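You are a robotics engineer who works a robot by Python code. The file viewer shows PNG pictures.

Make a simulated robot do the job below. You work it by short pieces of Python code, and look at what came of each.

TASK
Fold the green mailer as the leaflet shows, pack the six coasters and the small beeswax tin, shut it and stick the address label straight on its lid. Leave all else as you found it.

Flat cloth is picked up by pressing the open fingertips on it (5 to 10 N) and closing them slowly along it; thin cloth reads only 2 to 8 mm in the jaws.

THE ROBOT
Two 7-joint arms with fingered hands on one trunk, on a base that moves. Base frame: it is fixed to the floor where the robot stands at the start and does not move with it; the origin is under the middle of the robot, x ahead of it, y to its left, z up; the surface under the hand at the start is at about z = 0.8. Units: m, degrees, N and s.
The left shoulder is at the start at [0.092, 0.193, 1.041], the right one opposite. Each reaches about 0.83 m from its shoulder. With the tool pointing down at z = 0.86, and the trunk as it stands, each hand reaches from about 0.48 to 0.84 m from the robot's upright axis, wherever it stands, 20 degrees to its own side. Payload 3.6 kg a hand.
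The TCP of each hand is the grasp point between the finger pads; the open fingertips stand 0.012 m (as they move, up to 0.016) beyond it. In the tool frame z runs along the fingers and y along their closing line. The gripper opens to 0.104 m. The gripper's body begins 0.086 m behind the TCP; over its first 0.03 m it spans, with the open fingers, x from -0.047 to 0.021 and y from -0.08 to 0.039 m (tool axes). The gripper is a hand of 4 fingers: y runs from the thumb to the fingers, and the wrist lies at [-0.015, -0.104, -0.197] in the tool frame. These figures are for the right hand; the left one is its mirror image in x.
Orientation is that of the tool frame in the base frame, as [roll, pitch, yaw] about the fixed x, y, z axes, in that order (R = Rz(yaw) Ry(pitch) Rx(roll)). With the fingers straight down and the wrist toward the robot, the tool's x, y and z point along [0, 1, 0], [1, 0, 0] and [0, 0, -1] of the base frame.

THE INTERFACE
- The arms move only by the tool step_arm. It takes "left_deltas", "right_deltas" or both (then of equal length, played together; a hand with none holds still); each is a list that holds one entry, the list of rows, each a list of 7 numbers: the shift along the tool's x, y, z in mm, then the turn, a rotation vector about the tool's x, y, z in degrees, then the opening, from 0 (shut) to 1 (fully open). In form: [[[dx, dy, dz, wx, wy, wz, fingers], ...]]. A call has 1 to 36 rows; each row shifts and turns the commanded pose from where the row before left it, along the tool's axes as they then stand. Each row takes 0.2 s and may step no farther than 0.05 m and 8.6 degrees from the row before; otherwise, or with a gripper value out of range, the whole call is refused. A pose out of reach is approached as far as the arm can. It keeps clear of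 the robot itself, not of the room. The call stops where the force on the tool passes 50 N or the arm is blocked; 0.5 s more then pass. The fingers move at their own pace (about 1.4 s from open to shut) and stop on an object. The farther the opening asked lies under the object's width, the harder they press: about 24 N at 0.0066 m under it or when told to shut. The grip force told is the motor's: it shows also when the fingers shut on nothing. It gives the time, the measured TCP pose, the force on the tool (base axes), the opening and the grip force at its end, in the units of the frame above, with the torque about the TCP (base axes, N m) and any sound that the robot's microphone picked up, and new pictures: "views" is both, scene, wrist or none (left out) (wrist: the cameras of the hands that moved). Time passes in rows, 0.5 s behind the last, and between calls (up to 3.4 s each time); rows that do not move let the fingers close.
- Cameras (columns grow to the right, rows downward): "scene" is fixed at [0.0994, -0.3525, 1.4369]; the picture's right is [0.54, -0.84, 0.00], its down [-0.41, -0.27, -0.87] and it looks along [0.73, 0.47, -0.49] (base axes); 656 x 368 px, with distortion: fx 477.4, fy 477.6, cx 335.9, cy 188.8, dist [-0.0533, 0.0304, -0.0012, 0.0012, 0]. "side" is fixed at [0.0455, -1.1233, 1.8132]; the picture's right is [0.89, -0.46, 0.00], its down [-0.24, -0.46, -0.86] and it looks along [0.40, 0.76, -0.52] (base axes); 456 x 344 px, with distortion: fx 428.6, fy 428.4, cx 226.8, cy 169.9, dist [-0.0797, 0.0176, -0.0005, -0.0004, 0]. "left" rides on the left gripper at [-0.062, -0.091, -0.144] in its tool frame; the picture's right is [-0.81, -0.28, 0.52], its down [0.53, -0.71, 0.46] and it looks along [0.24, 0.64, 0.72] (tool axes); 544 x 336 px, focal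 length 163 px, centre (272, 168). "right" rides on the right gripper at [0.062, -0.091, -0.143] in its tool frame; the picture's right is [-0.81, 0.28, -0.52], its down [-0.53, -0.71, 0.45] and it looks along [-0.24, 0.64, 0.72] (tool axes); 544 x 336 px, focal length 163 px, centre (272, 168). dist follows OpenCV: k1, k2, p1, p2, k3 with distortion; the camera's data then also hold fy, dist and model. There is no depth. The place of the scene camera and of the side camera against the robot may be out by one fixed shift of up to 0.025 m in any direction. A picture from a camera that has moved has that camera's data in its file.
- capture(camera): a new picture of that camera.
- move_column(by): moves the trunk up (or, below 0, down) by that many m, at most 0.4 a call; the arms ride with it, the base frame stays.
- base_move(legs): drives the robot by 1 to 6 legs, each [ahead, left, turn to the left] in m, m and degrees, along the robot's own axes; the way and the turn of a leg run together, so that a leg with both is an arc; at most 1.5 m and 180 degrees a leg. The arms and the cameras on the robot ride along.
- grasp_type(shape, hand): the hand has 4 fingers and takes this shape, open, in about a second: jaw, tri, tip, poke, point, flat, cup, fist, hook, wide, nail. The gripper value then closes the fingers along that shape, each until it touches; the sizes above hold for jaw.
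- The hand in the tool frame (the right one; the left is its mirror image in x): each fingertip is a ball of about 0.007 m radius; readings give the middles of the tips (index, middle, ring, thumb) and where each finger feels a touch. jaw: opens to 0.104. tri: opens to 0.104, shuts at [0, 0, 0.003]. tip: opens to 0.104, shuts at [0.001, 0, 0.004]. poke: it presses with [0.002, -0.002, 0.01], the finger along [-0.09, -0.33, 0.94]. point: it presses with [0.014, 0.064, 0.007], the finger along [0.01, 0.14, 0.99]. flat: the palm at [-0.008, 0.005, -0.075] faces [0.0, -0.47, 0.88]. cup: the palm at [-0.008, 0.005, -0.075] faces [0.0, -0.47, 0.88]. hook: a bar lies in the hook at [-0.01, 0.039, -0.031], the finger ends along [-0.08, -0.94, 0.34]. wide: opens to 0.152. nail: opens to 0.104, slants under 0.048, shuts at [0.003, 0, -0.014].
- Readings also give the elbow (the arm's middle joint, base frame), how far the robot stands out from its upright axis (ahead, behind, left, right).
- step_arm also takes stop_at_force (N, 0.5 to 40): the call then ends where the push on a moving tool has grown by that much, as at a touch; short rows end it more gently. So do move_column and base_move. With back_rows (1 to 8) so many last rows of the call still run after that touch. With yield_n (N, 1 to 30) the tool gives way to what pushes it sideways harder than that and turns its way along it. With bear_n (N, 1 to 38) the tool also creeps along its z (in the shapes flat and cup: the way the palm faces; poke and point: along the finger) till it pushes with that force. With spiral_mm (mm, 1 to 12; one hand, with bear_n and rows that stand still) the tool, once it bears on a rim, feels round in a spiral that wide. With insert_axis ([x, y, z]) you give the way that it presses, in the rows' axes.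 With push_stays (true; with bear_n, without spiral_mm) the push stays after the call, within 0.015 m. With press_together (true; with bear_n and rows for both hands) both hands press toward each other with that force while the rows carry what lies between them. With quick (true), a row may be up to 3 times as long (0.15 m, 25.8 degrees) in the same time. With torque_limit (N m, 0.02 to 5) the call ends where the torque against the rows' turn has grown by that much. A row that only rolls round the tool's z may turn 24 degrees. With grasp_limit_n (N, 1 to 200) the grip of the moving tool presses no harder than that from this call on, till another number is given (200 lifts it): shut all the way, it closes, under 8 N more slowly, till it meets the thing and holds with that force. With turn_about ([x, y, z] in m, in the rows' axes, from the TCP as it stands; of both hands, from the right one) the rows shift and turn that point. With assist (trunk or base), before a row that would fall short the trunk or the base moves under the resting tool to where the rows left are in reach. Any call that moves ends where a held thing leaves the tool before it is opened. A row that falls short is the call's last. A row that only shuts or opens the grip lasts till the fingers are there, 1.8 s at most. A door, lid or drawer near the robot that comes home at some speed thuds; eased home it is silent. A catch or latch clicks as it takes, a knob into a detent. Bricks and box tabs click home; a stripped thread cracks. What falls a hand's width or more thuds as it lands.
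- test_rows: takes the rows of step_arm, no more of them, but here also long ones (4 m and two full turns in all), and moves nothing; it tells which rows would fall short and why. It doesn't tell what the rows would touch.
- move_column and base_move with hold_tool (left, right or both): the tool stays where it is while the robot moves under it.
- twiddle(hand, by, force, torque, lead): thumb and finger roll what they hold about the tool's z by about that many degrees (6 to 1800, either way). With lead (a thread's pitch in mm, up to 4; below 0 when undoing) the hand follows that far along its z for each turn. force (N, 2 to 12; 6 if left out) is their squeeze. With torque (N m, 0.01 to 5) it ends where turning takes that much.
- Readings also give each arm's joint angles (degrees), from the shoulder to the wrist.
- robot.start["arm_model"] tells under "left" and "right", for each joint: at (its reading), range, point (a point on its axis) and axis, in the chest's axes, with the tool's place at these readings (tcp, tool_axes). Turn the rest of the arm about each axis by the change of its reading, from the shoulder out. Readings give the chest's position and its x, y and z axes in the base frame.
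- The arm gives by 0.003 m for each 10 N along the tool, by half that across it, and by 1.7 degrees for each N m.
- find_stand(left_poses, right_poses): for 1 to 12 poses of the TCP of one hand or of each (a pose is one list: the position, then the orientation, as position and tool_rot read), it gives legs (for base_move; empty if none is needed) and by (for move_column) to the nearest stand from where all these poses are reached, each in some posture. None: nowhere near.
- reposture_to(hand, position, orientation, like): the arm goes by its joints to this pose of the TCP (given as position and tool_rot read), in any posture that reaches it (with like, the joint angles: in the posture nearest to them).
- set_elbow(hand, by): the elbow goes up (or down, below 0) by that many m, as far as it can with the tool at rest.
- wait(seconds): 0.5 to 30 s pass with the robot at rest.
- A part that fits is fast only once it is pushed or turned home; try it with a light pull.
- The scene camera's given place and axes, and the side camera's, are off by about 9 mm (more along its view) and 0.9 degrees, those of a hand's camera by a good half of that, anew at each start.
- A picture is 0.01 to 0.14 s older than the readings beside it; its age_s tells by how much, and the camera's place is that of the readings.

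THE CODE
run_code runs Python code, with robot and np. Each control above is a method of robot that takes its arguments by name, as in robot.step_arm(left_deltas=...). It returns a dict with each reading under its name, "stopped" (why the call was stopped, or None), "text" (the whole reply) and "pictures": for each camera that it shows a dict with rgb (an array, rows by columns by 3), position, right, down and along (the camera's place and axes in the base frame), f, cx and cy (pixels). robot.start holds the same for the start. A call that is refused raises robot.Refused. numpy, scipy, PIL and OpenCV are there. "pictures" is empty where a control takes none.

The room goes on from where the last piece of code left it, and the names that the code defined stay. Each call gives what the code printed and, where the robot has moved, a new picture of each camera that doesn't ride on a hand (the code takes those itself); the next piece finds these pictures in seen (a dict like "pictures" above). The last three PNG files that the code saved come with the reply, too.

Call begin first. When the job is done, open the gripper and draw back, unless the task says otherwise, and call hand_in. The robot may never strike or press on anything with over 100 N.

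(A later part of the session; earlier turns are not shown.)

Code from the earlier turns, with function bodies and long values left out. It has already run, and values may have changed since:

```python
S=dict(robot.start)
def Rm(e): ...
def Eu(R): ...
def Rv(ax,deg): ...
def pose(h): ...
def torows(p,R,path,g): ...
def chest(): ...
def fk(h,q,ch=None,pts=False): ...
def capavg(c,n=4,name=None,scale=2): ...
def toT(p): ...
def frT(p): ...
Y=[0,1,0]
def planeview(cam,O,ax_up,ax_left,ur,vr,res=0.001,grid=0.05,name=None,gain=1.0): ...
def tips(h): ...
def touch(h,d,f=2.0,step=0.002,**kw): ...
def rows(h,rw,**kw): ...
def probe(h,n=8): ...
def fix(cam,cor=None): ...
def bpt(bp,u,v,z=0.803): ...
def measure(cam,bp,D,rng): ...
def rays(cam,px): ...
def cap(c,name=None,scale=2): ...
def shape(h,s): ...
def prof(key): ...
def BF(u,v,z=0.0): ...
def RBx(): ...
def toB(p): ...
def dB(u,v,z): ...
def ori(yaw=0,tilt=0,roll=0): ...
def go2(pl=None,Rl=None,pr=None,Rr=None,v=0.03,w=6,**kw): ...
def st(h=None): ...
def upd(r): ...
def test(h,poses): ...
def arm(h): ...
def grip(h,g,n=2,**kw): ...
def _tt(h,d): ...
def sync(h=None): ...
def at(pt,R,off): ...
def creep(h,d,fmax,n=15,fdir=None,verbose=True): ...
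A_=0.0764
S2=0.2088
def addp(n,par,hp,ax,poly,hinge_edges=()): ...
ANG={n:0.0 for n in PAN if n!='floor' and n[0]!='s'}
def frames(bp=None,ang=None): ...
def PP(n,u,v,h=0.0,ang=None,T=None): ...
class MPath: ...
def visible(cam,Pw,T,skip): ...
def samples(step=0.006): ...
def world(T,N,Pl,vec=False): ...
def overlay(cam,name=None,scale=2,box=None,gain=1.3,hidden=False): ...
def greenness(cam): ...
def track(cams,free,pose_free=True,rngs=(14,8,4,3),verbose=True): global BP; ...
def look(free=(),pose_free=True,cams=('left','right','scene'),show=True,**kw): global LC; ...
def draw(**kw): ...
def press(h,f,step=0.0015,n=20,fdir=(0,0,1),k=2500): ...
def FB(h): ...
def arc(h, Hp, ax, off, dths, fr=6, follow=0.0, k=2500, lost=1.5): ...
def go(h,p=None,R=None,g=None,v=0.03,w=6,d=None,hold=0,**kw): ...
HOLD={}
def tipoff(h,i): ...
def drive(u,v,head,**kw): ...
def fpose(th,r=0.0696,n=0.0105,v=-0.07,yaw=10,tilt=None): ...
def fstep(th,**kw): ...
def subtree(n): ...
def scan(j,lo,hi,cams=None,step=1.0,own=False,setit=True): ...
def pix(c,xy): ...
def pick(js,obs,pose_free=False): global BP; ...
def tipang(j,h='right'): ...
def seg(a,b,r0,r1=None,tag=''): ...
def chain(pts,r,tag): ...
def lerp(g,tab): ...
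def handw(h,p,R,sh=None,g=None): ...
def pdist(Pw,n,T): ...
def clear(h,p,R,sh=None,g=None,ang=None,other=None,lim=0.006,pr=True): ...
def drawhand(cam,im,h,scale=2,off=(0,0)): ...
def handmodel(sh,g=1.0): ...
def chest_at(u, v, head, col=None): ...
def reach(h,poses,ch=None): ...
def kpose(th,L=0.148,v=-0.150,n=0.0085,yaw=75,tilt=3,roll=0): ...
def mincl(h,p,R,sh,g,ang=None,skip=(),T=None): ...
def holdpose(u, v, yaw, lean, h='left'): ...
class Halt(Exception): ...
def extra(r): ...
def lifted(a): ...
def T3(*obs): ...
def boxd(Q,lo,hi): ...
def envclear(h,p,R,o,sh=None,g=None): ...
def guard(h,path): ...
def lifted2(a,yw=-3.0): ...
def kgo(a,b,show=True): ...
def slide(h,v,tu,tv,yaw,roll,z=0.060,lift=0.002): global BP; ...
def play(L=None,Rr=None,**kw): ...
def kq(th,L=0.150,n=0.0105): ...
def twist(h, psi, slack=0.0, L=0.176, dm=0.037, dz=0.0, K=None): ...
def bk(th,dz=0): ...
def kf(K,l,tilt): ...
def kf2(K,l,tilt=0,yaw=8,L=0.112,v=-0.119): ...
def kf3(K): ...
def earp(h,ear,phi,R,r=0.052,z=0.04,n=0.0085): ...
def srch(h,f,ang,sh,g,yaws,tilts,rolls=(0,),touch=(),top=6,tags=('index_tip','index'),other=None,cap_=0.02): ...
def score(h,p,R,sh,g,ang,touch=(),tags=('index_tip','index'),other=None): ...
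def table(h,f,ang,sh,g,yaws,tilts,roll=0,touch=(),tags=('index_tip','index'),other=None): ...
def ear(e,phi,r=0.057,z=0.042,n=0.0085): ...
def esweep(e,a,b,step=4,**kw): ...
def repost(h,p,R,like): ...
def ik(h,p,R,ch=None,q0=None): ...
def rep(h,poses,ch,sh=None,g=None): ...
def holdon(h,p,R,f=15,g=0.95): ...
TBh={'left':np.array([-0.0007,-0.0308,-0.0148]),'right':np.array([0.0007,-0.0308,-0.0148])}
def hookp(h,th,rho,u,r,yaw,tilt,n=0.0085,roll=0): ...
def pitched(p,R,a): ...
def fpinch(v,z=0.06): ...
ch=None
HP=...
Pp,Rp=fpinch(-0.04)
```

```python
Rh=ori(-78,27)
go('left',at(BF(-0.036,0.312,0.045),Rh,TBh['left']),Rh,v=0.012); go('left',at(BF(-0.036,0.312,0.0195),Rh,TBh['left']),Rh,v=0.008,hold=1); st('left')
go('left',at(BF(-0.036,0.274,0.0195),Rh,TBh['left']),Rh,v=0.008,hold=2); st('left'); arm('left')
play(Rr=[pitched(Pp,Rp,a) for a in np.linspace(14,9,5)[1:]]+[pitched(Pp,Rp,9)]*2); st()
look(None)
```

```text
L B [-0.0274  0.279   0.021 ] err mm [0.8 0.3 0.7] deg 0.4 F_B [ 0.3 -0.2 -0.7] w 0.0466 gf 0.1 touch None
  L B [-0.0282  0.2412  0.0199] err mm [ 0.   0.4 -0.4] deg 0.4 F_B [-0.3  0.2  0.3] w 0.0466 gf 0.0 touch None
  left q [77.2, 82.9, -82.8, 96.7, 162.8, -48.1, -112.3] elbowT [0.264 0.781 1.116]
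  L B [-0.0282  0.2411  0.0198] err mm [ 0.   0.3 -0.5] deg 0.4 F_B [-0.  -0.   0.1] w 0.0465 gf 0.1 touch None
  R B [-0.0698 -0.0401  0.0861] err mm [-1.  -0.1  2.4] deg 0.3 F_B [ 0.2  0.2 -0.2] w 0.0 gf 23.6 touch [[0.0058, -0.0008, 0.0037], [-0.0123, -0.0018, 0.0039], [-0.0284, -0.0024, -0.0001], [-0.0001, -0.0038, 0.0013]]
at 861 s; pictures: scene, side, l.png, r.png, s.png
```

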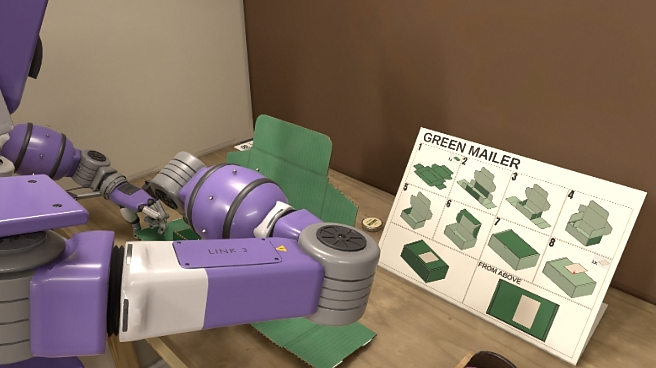

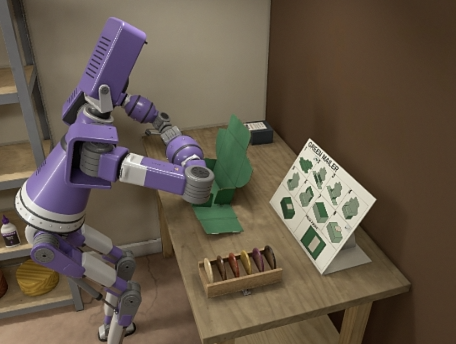

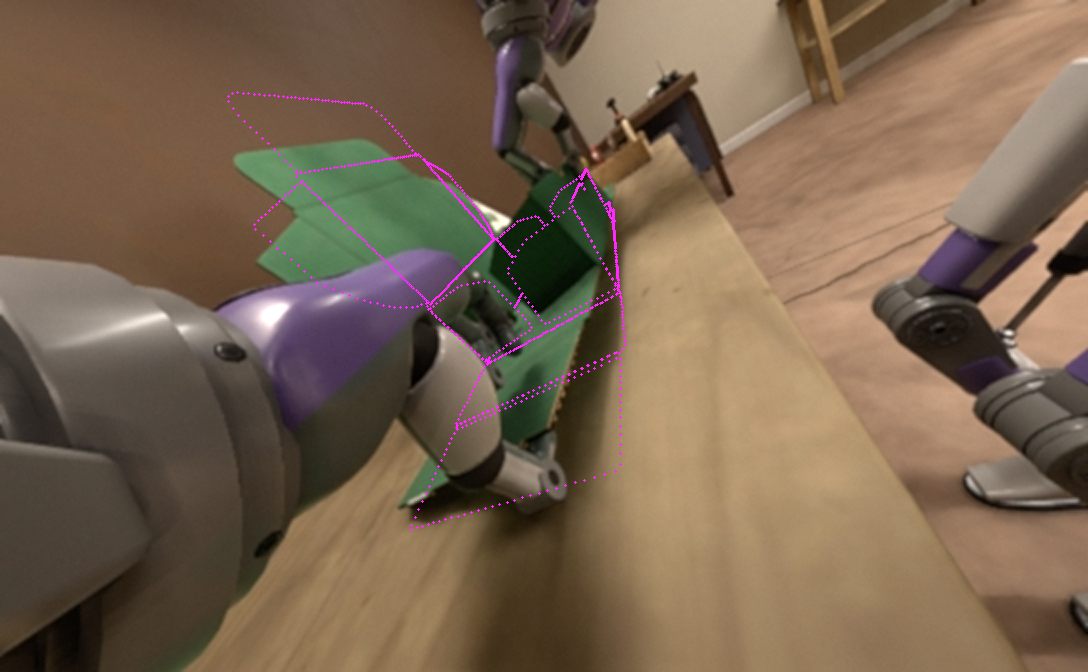

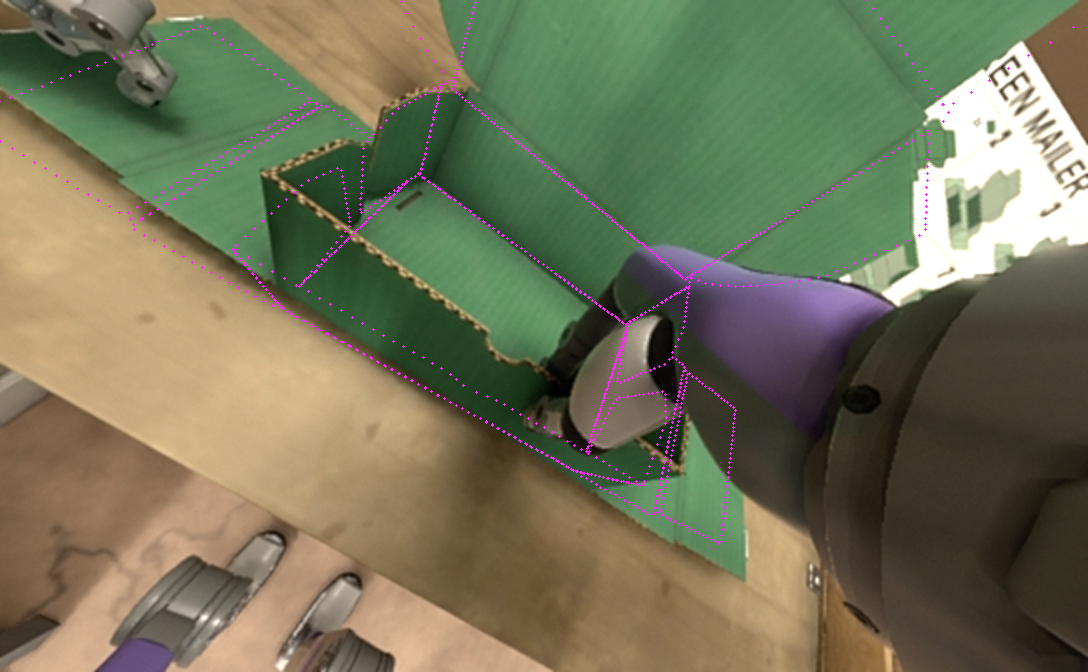

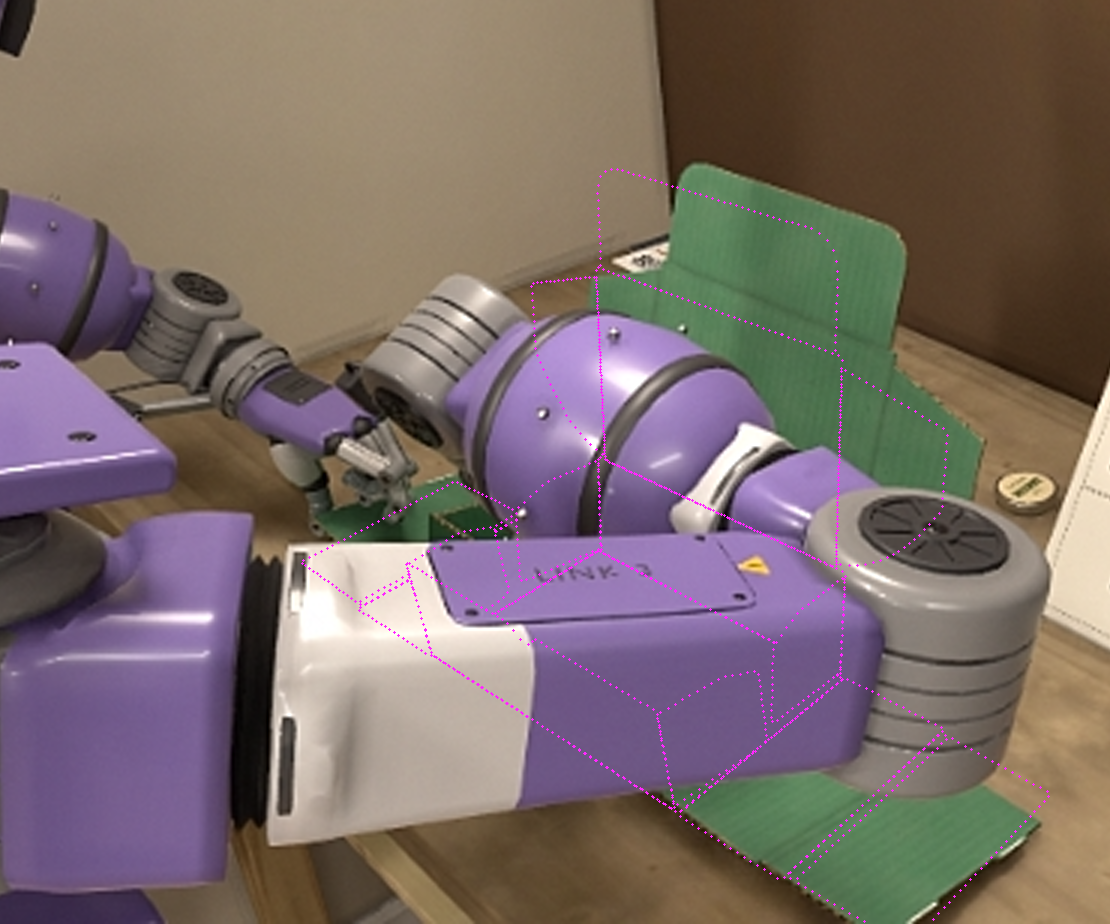

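```python
play(Rr=[pitched(Pp,Rp,a) for a in np.linspace(9,0,9)[1:]]+[pitched(Pp,Rp,0)]*2); st()
HOLD['right']=False; grip('right',0.12,2); grip('right',0.4,2); st()
ANG['ol']=6; ANG['il']=3
look(['K','lid'],True)
```

```text
L B [-0.0283  0.2412  0.0198] err mm [-0.1  0.4 -0.5] deg 0.4 F_B [ 0.1 -0.4 -0.2] w 0.0469 gf 0.0 touch [None, None, None, [-0.0009, -0.027, -0.0197]]
  R B [-0.0804 -0.0387  0.0605] err mm [-0.3  1.3  0.5] deg 0.3 F_B [0.2 0.  0.5] w 0.0 gf 23.8 touch [[0.0049, -0.0003, 0.0043], [-0.01, -0.0012, 0.0045], [-0.028, -0.0027, -0.0001], [-0.0008, -0.0046, 0.0011]]
  L B [-0.0282  0.2411  0.0198] err mm [ 0.   0.3 -0.5] deg 0.4 F_B [ 0.2  0.1 -0.4] w 0.0468 gf 0.0 touch [None, None, None, [-0.0024, -0.027, -0.02]]
  R B [-0.0801 -0.039   0.0605] err mm [0.  1.  0.5] deg 0.4 F_B [-0.   0.  -0.2] w 0.042 gf 0.1 touch None
BP [0.6321 0.2126] yaw -8.48 sd [0.2 0.4 0.1] {'K': '84.8~0.8', 'lid': '-3.0~1.1'} n [270, 151, 151] med 0.55
at 866 s; pictures: scene, side, l.png, r.png, s.png
```

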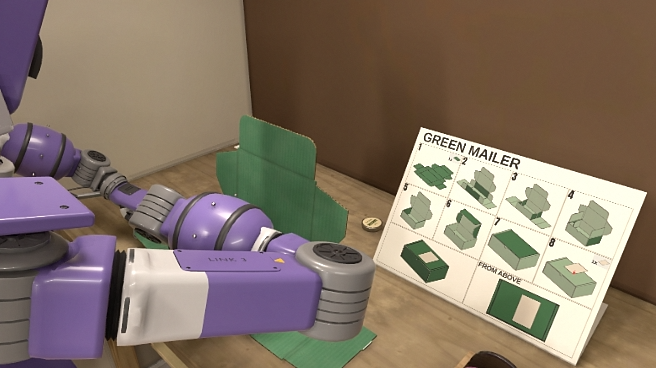

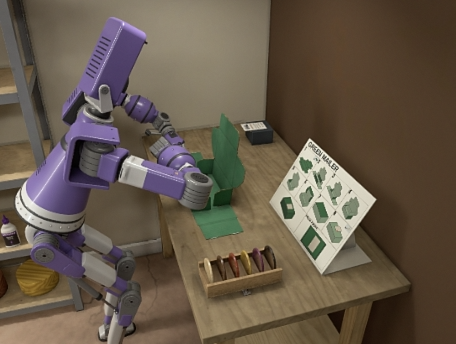

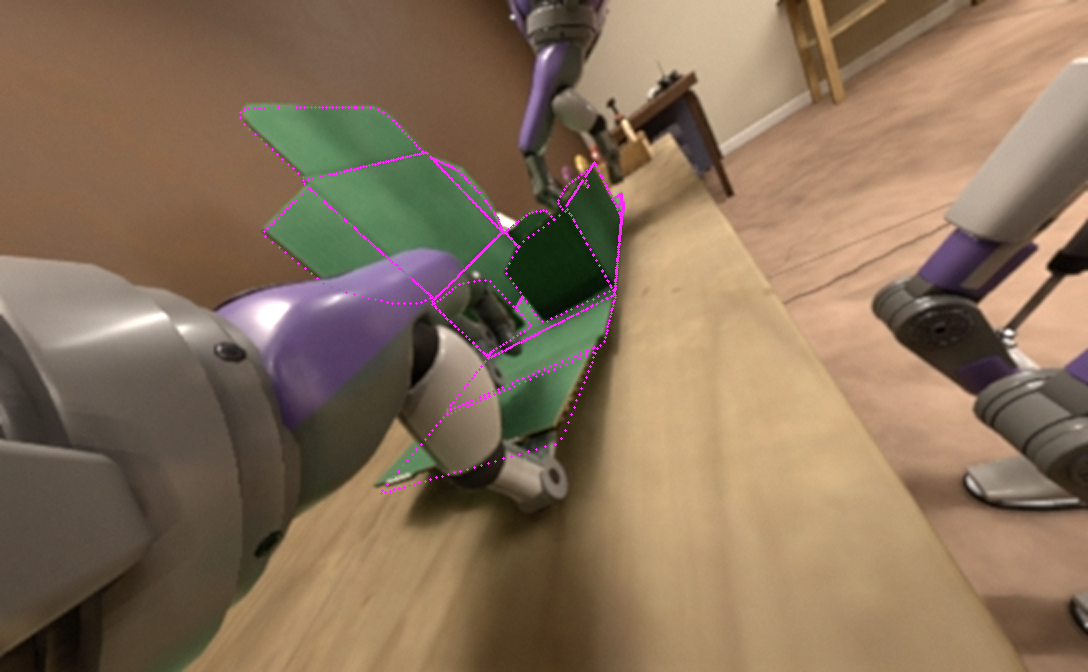

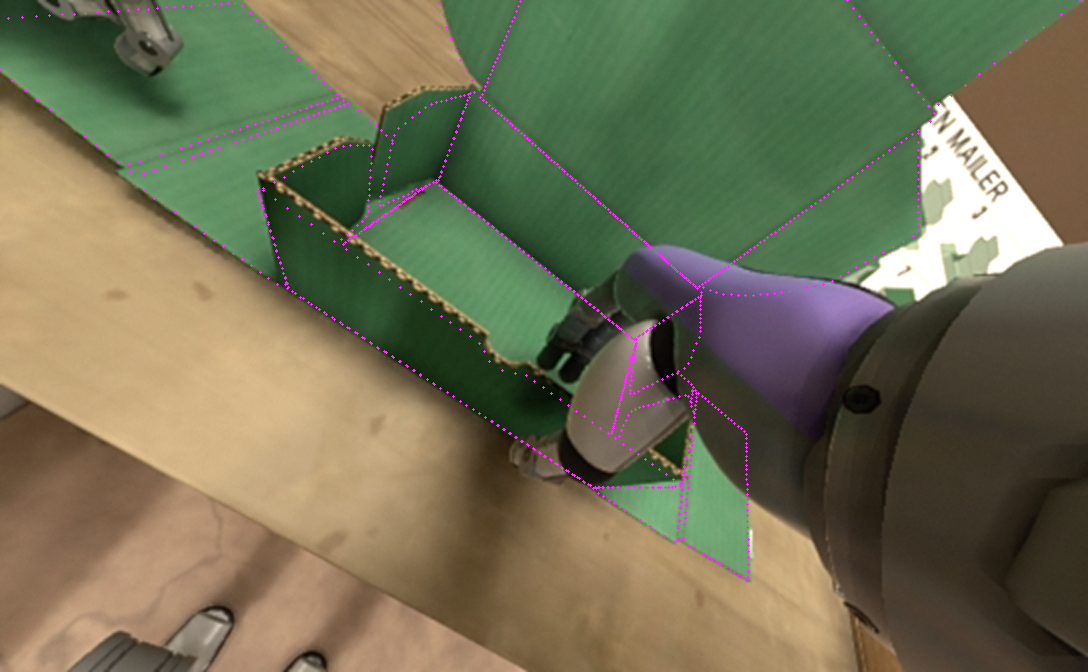

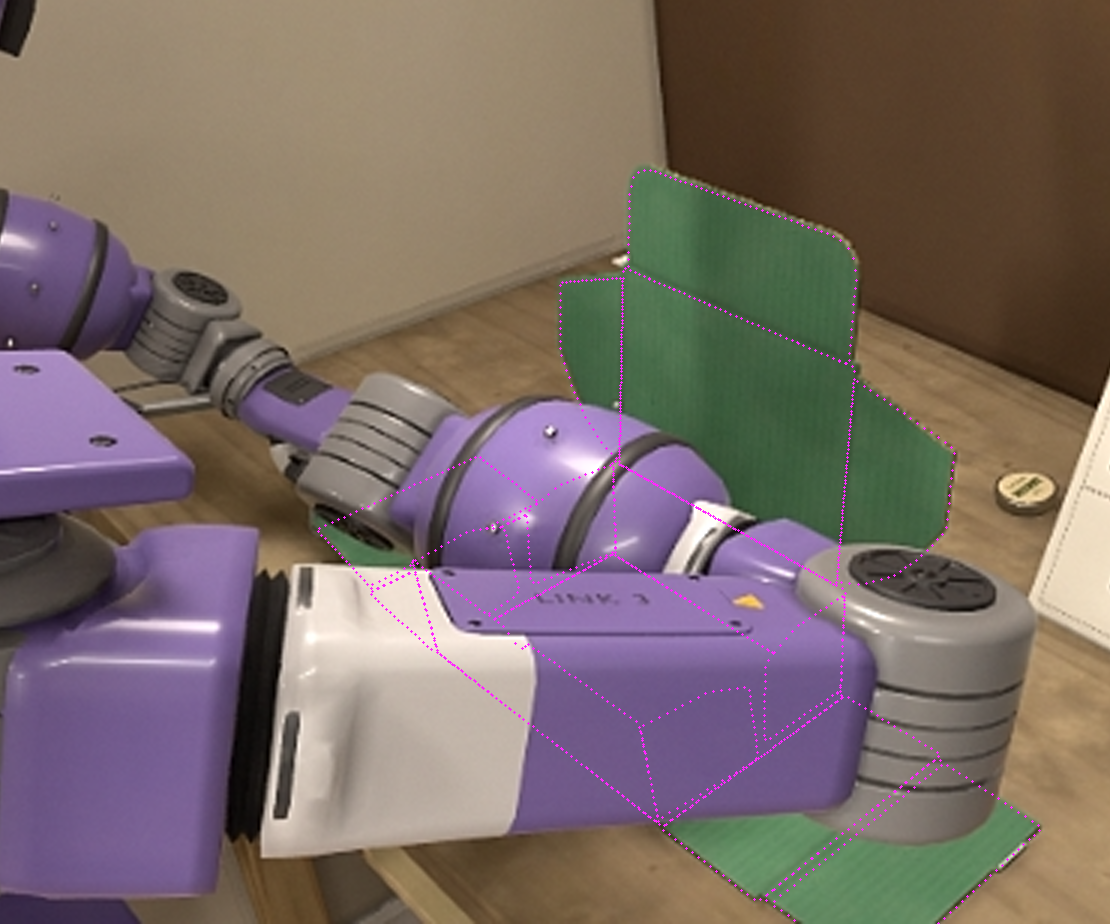

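```python
print(toB(tips('left')[3]))
go('right',d=[0,0,0.055],v=0.012)
pF,RF=BF(-0.004,-0.055,0.0135),ori(12,0)
go('right',pF+[0,0,0.10],RF,g=0.7,v=0.02); go('right',pF+[0,0,0.012],RF,v=0.015); go('right',pF+[0,0,0.002],RF,v=0.003,hold=2); press('right',15)
look(['K','lid','ol','il'],True); st('left'); print(toB(tips('left')[3]))
```

```text
[-0.0513  0.2775  0.0195]
  R B [-0.0043 -0.0523  0.0137] err mm [-0.3  2.7  7.3] deg 0.4 F_B [-0.5 -1.1 14.4] w 0.0693 gf 0.6 touch [[0.0102, 0.0453, 0.0121], [-0.0077, 0.042, 0.0116], None, [0.0032, -0.0482, 0.011]]
BP [0.6305 0.2138] yaw -8.47 sd [0.1 0.4 0.1] {'K': '83.3~0.7', 'lid': '-0.8~1.0', 'ol': '6.2~0.5', 'il': '8.7~1.1'} n [278, 115, 170] med 0.47
  L B [-0.0404  0.2442  0.0201] err mm [-0.5  0.5 -0.2] deg 0.4 F_B [-0.   0.1 -0.6] w 0.0453 gf 0.1 touch [None, None, None, [-0.0025, -0.0251, -0.0202]]
[-0.0514  0.2765  0.0189]
at 876 s; pictures: scene, side, l.png, r.png, s.png
```

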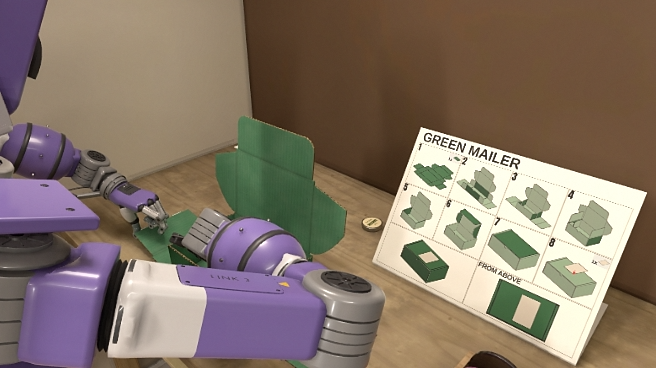

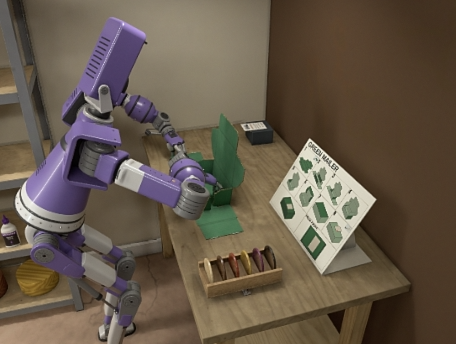

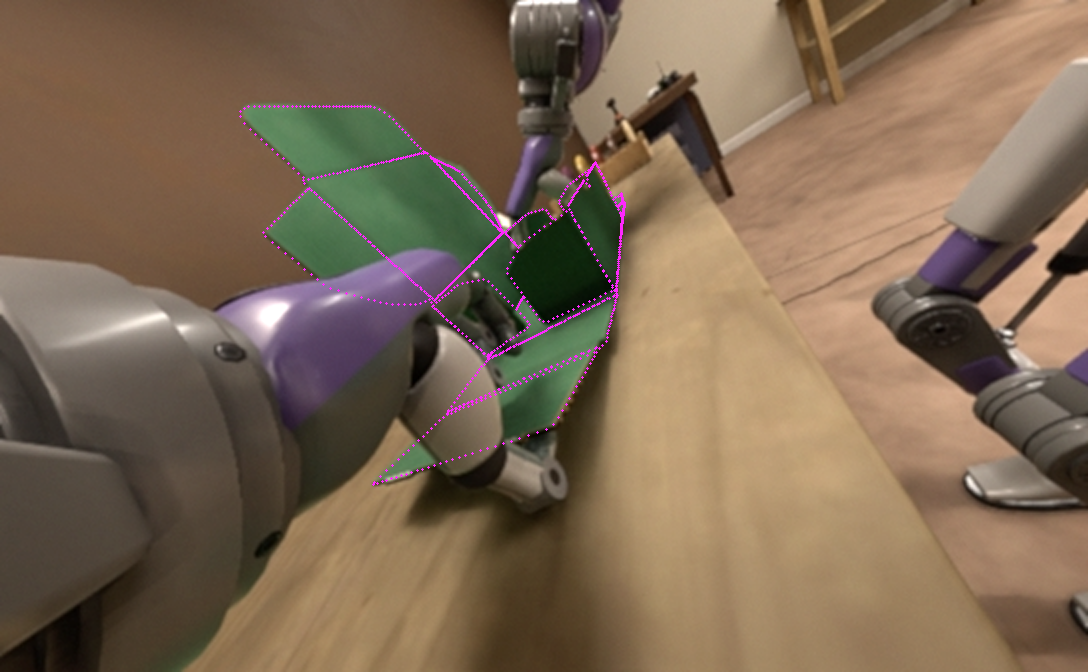

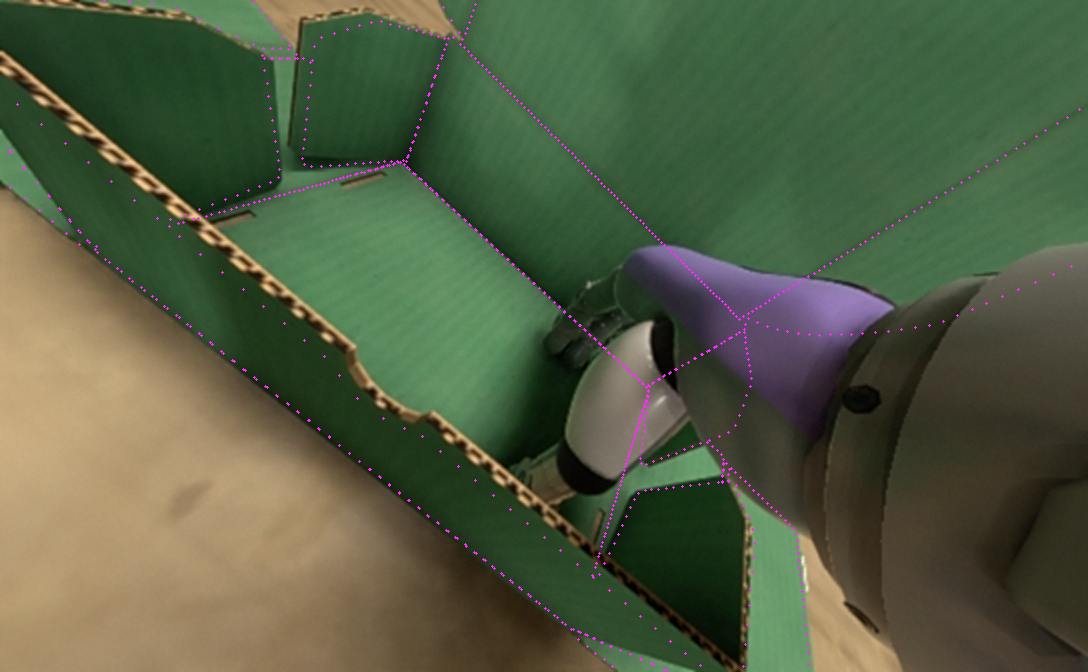

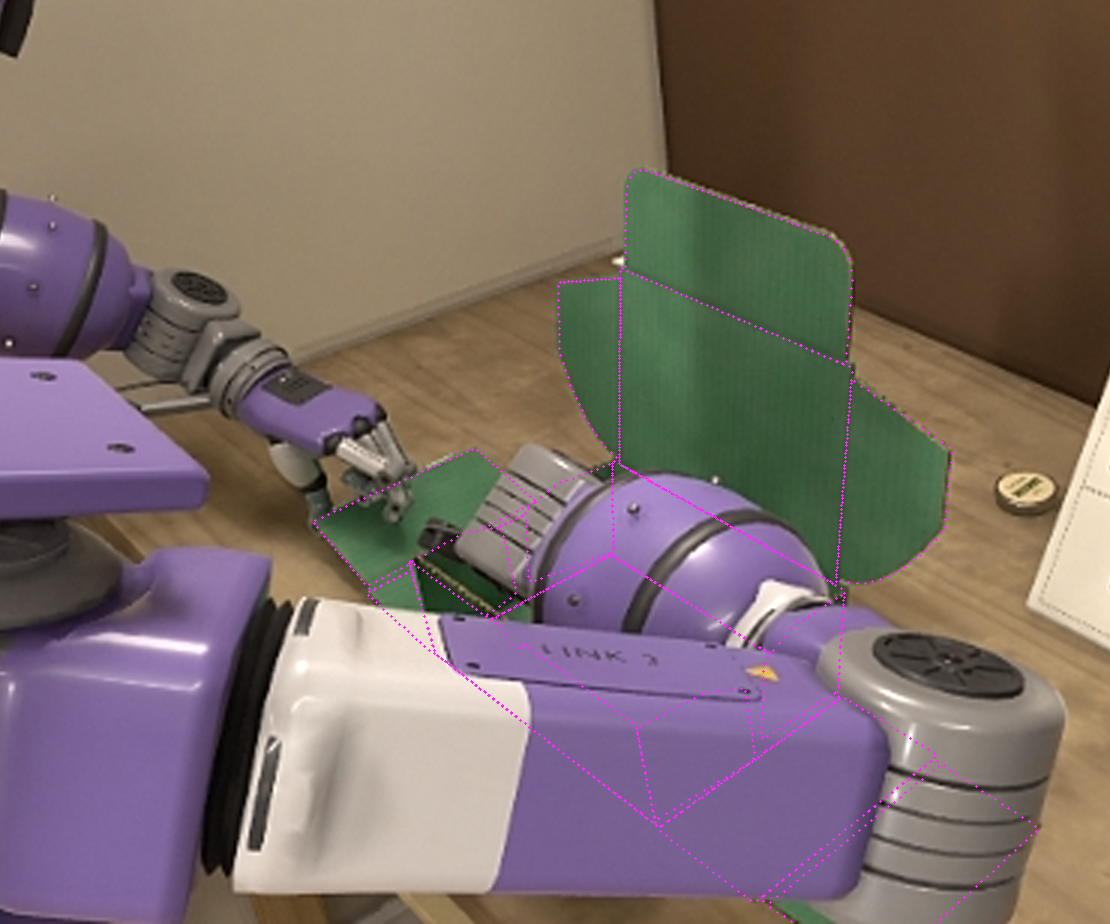

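```python
def hk(h,s,u0=-0.051,y0=74):
    # s: 6..90 outer angle, beyond 90: extra roll
    th=min(s,90); rho=np.interp(s,[6,22,90,160],[9,23,25,95])
    return hookp(h,th,rho,np.interp(s,[6,20,60],[u0,u0,-0.025]),np.interp(s,[6,22,50,90],[0.0695,0.068,0.064,0.060]),np.interp(s,[6,60],[y0,78]),np.interp(s,[6,15,45,70,120],[27,26,14,3,-5])),th,rho
oth=handw('right',*pose('right'))
for s in [6,20,35,50,70,90,105,120,135]:
    (p,R),th,rho=hk('left',s); print(s,toB(p),rep('left',[(p,R)],None,'nail',0.45)); clear('left',p,R,'nail',0.45,ang={'ol':th,'il':rho},other=oth,lim=0.012)
def hgo(h,a,b,step=2.0,**kw):
    n=max(1,int(np.ceil(abs(b-a)/step))); pa=[hk(h,t,**kw)[0] for t in np.linspace(a,b,n+1)[1:]]+[hk(h,b,**kw)[0]]*3
    play(**{('L' if h=='left' else 'Rr'):pa}); st(); _,th,rho=hk(h,b,**kw); ANG['o'+h[0]]=th; ANG['i'+h[0]]=rho
hgo('left',6,50); look(['ol','il'],True)
```

```text
6 [-0.0409  0.2449  0.0218] 
     [  68   83  -72   97  161  -49 -111] e0 elb(0.26,0.78,1.11) wall 0.08
    thumb/il:-1 thumb_tip/il:0 thumb/table:6
20 [-0.0415  0.227   0.0704] 
     [ 96  87 -94 106 154 -46 -98] e0 elb(0.25,0.79,1.13) wall 0.08
    thumb/il:-1 thumb_tip/il:0
35 [-0.0325  0.2011  0.1006] 
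     [101  85 -89 112 138 -46 -77] e0 elb(0.26,0.78,1.14) wall 0.08
    thumb/il:-1 thumb_tip/il:0 curl/il:12
50 [-0.0235  0.1699  0.121 ] 
     [104  80 -85 116 123 -48 -57] e0 elb(0.29,0.78,1.14) wall 0.09
    thumb/il:-2 thumb_tip/il:0 curl/il:10
70 [-0.0178  0.1222  0.1344] 
     [107  69 -82 119 106 -54 -34] e0 elb(0.34,0.76,1.13) wall 0.11
    thumb/il:-2 thumb_tip/il:0 curl/il:7
90 [-0.0179  0.0713  0.133 ] 
     [108  60 -82 121  96 -57 -19] e0 elb(0.39,0.73,1.12) wall 0.13
    thumb/il:-2 thumb_tip/il:0 curl/il:3
105 [-0.0181  0.0567  0.125 ] 
     [108  56 -82 120  92 -59 -15] e0 elb(0.40,0.72,1.12) wall 0.15
    thumb/il:-2 thumb_tip/il:-1 curl/il:3
120 [-0.0182  0.0444  0.1133] 
     [107  52 -83 119  89 -60 -11] e0 elb(0.42,0.70,1.11) wall 0.16
    thumb/il:-2 thumb_tip/il:-1 curl/il:5
135 [-0.0182  0.0345  0.1   ] 
     [106  51 -84 119  86 -59 -10] e0 elb(0.42,0.70,1.11) wall 0.17
    thumb/il:-2 thumb_tip/il:-1 index/other:1 curl/il:8
  L B [-0.0239  0.1698  0.1209] err mm [-0.4 -0.1 -0.1] deg 0.3 F_B [-0.5  0.6 -0.4] w 0.0464 gf 0.1 touch [None, None, None, [-0.0021, -0.0241, -0.0155]]
  R B [-0.0026 -0.0531  0.0138] err mm [-0.4  2.8  7.4] deg 0.1 F_B [ 0.4 -0.8 14.1] w 0.0716 gf 0.5 touch [[0.0106, 0.0458, 0.011], [-0.0096, 0.0424, 0.0113], None, [0.0029, -0.0494, 0.0105]]
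BP [0.6315 0.2145] yaw -8.42 sd [0.1 0.5 0.1] {'ol': '53.0~0.5', 'il': '17.4~1.2'} n [249, 113, 172] med 0.75
at 882 s; pictures: scene, side, l.png, r.png, s.png
```

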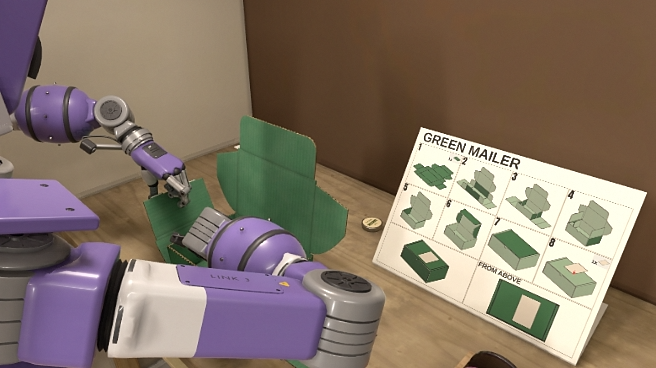

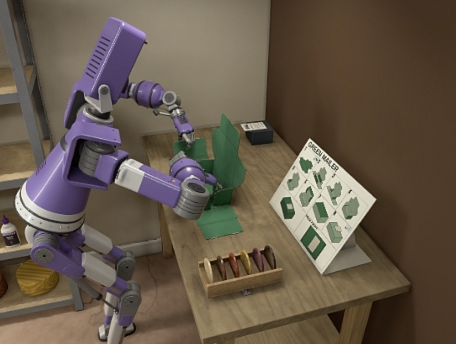

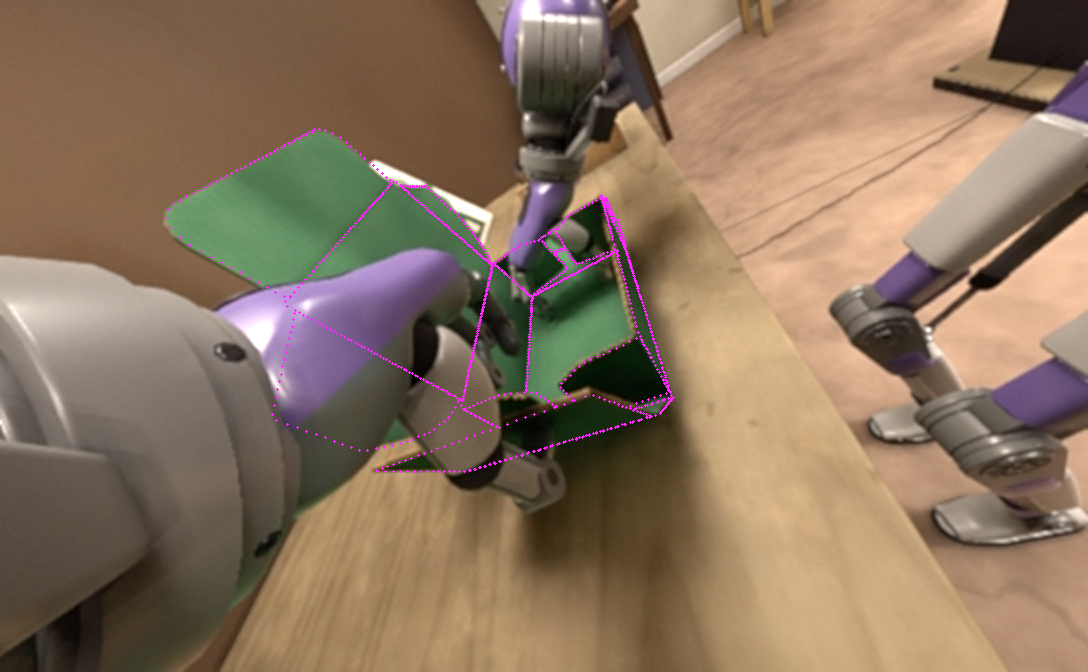

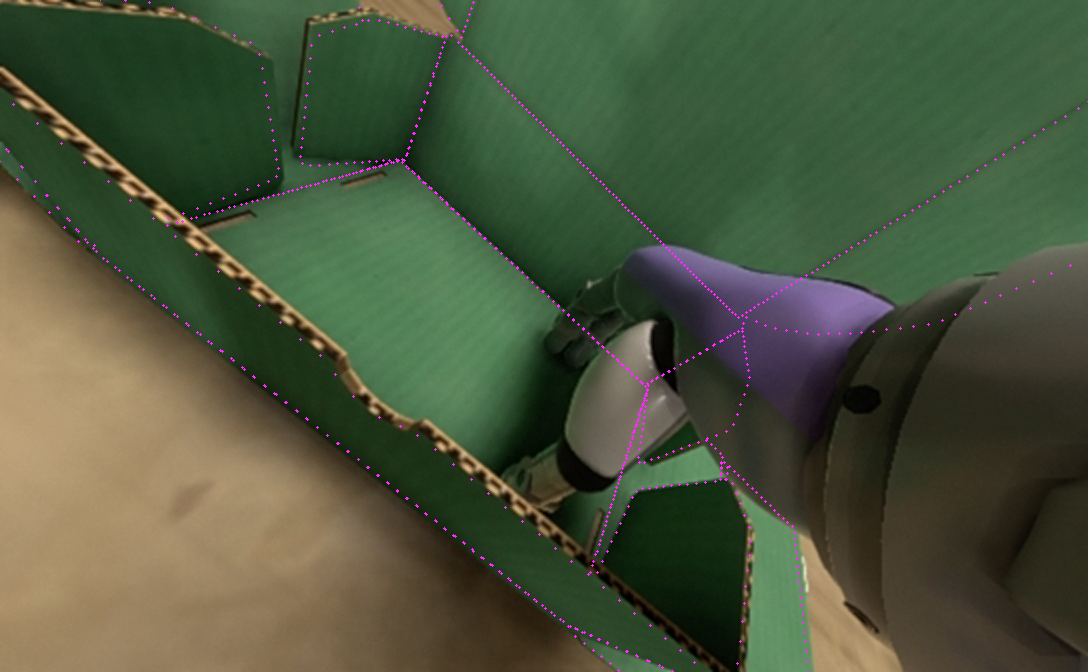

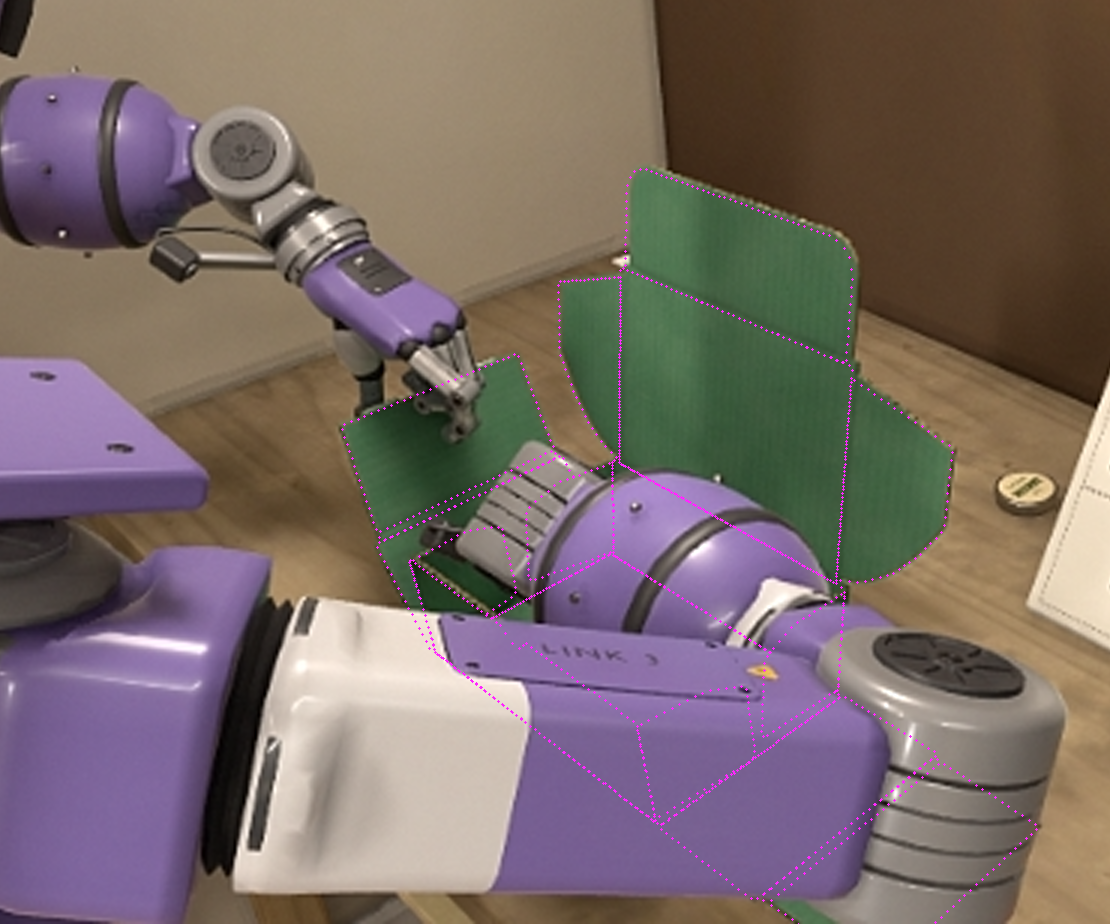

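```python
hgo('left',50,88); ANG['il']=20; ANG['ol']=89; look(['ol','il','K','lid'],True,show=False)
hgo('left',88,118); look(['K','lid'],True)
```

```text
L B [-0.0189  0.076   0.1332] err mm [-1.  -0.3 -0.8] deg 0.3 F_B [-0.3  1.   0.4] w 0.0469 gf 0.1 touch [None, None, None, [-0.0058, -0.0274, -0.0077]]
  R B [-0.0036 -0.0541  0.0138] err mm [-0.3  2.7  7.4] deg 0.1 F_B [ 0.4 -0.8 14.2] w 0.0716 gf 0.3 touch [[0.0104, 0.0461, 0.0112], [-0.0093, 0.0423, 0.0116], None, [0.0034, -0.0491, 0.0114]]
BP [0.631  0.2128] yaw -8.41 sd [0.1 0.3 0.1] {'ol': '90.2~0.6', 'il': '18.2~1.3', 'K': '81.6~0.9', 'lid': '0.2~1.3'} n [156, 119, 158] med 0.55
  L B [-0.0176  0.0456  0.1139] err mm [ 0.6 -0.3 -1.2] deg 0.4 F_B [0.  0.9 1.8] w 0.0473 gf 0.0 touch [None, None, None, [0.0029, -0.0269, -0.006]]
  R B [-0.0033 -0.0523  0.0138] err mm [-0.3  2.7  7.4] deg 0.1 F_B [ 0.7 -0.7 14.4] w 0.0714 gf 0.3 touch [[0.0101, 0.0462, 0.011], [-0.0088, 0.0417, 0.0111], None, [0.0031, -0.0491, 0.0109]]
BP [0.631  0.2129] yaw -8.48 sd [0.1 0.2 0.1] {'K': '82.5~0.8', 'lid': '-1.0~1.1'} n [127, 120, 133] med 0.62
at 890 s; pictures: scene, side, l.png, r.png, s.png
```

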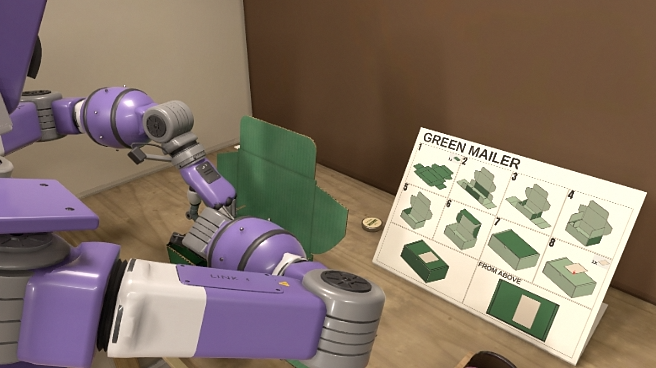

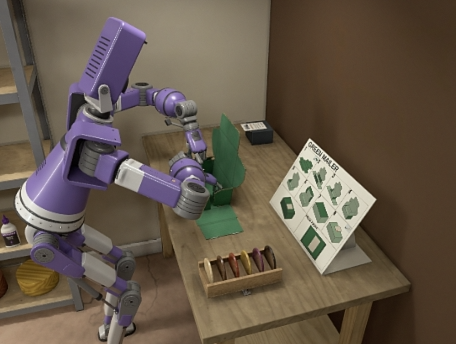

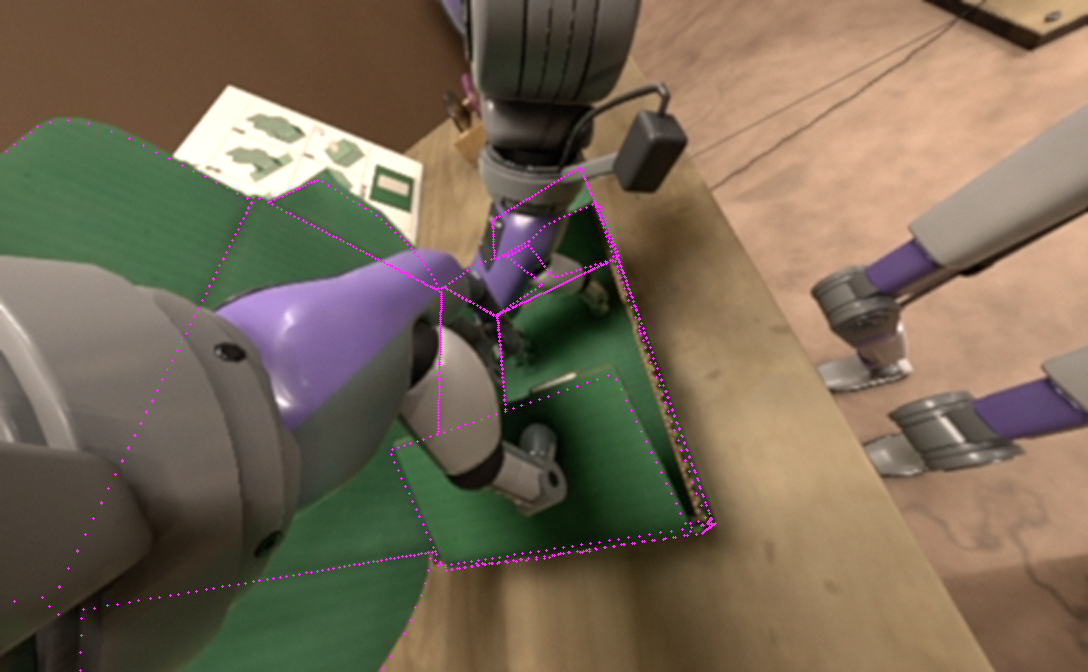

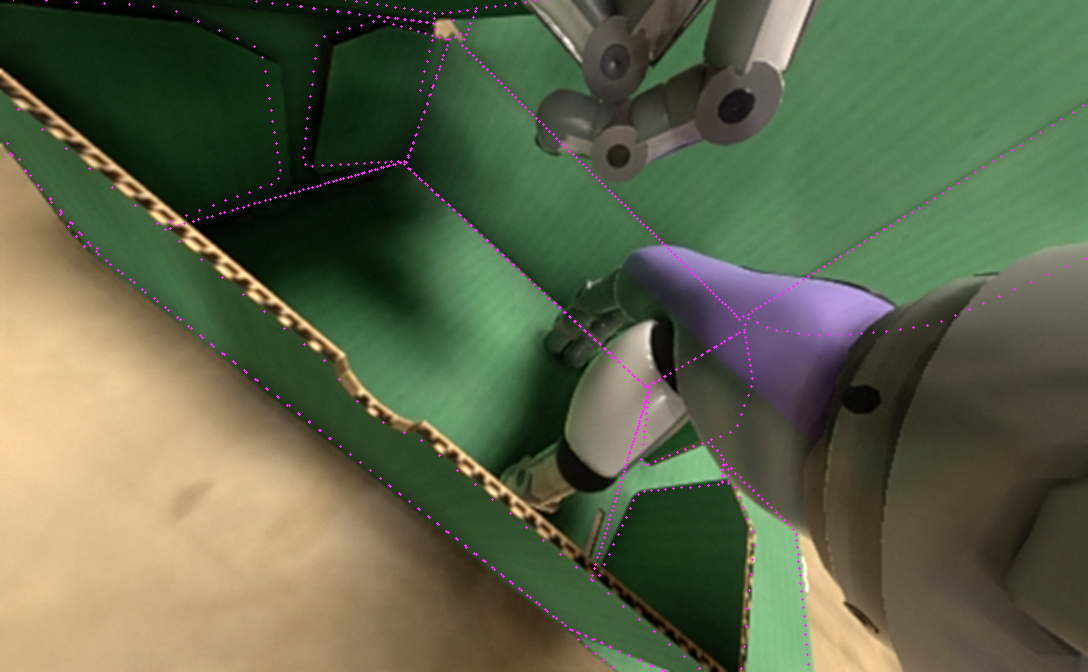

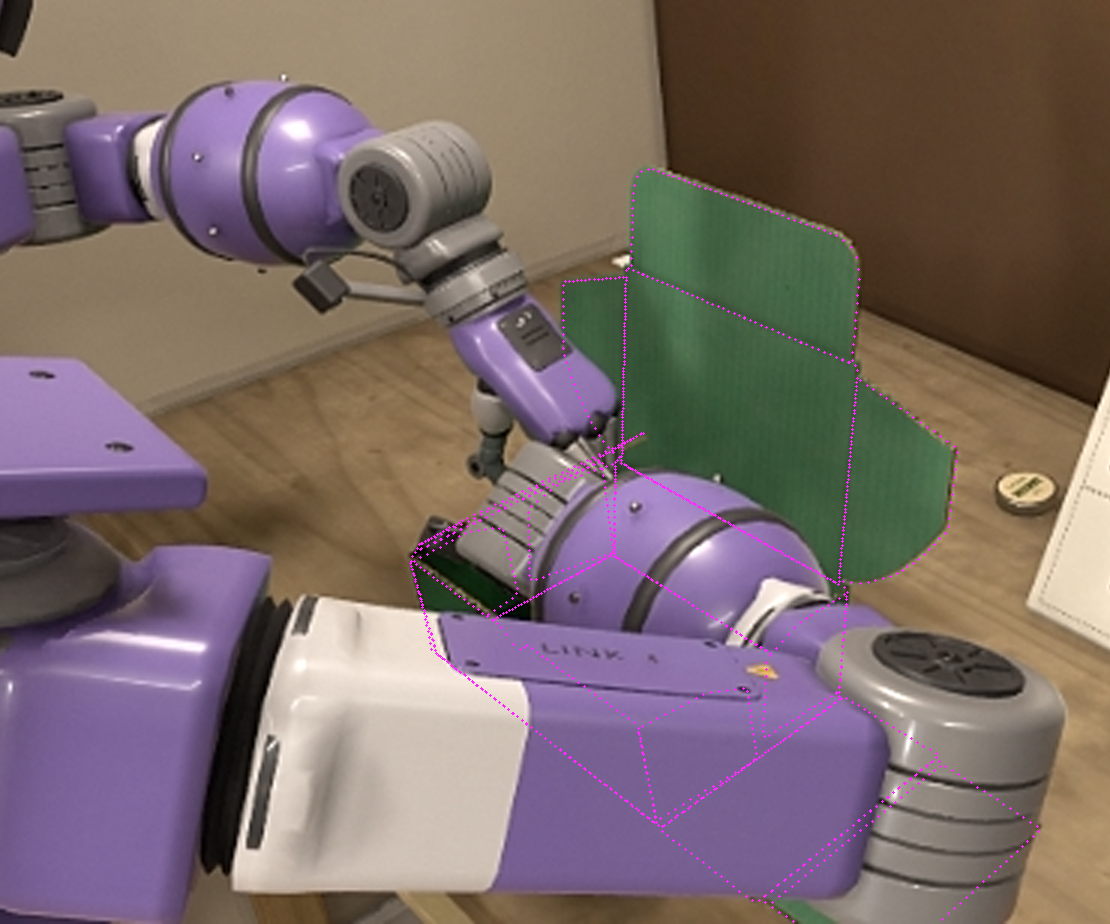

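```python
hgo('left',118,130)
def relp(th,rho): return hookp('left',th,rho,-0.025,0.06,78,np.interp(th+rho,[70,155],[12,-5]))
pa=[relp(*x) for x in np.linspace([90,65],[58,25],14)[1:]]+[relp(50,20),relp(45,18)]; play(L=pa+[pa[-1]]*2); st('left')
go('left',d=[0,0,0.045],v=0.015)
ANG['ol']=62; ANG['il']=32; look(['ol','il','K','lid'],True)
```

```text
L B [-0.0179  0.038   0.1029] err mm [ 0.3  0.6 -1.8] deg 0.2 F_B [0.7 1.5 1.8] w 0.0467 gf 0.1 touch [None, None, None, [0.0016, -0.0261, -0.0065]]
  R B [-0.0032 -0.0524  0.0138] err mm [-0.3  2.7  7.4] deg 0.1 F_B [ 0.2 -1.  14. ] w 0.0714 gf 0.6 touch [[0.0099, 0.046, 0.0104], [-0.0088, 0.0416, 0.011], None, [0.0034, -0.0495, 0.0111]]
  L B [-0.0184  0.1839  0.1041] err mm [-1.  -0.7 -2.2] deg 0.2 F_B [0.1 0.1 0.2] w 0.0452 gf 0.1 touch None
BP [0.6313 0.2144] yaw -8.50 sd [0.1 0.5 0.1] {'ol': '54.5~0.4', 'il': '18.7~1.5', 'K': '81.2~0.5', 'lid': '0.6~0.7'} n [178, 113, 184] med 0.47
at 897 s; pictures: scene, side, l.png, r.png, s.png
```

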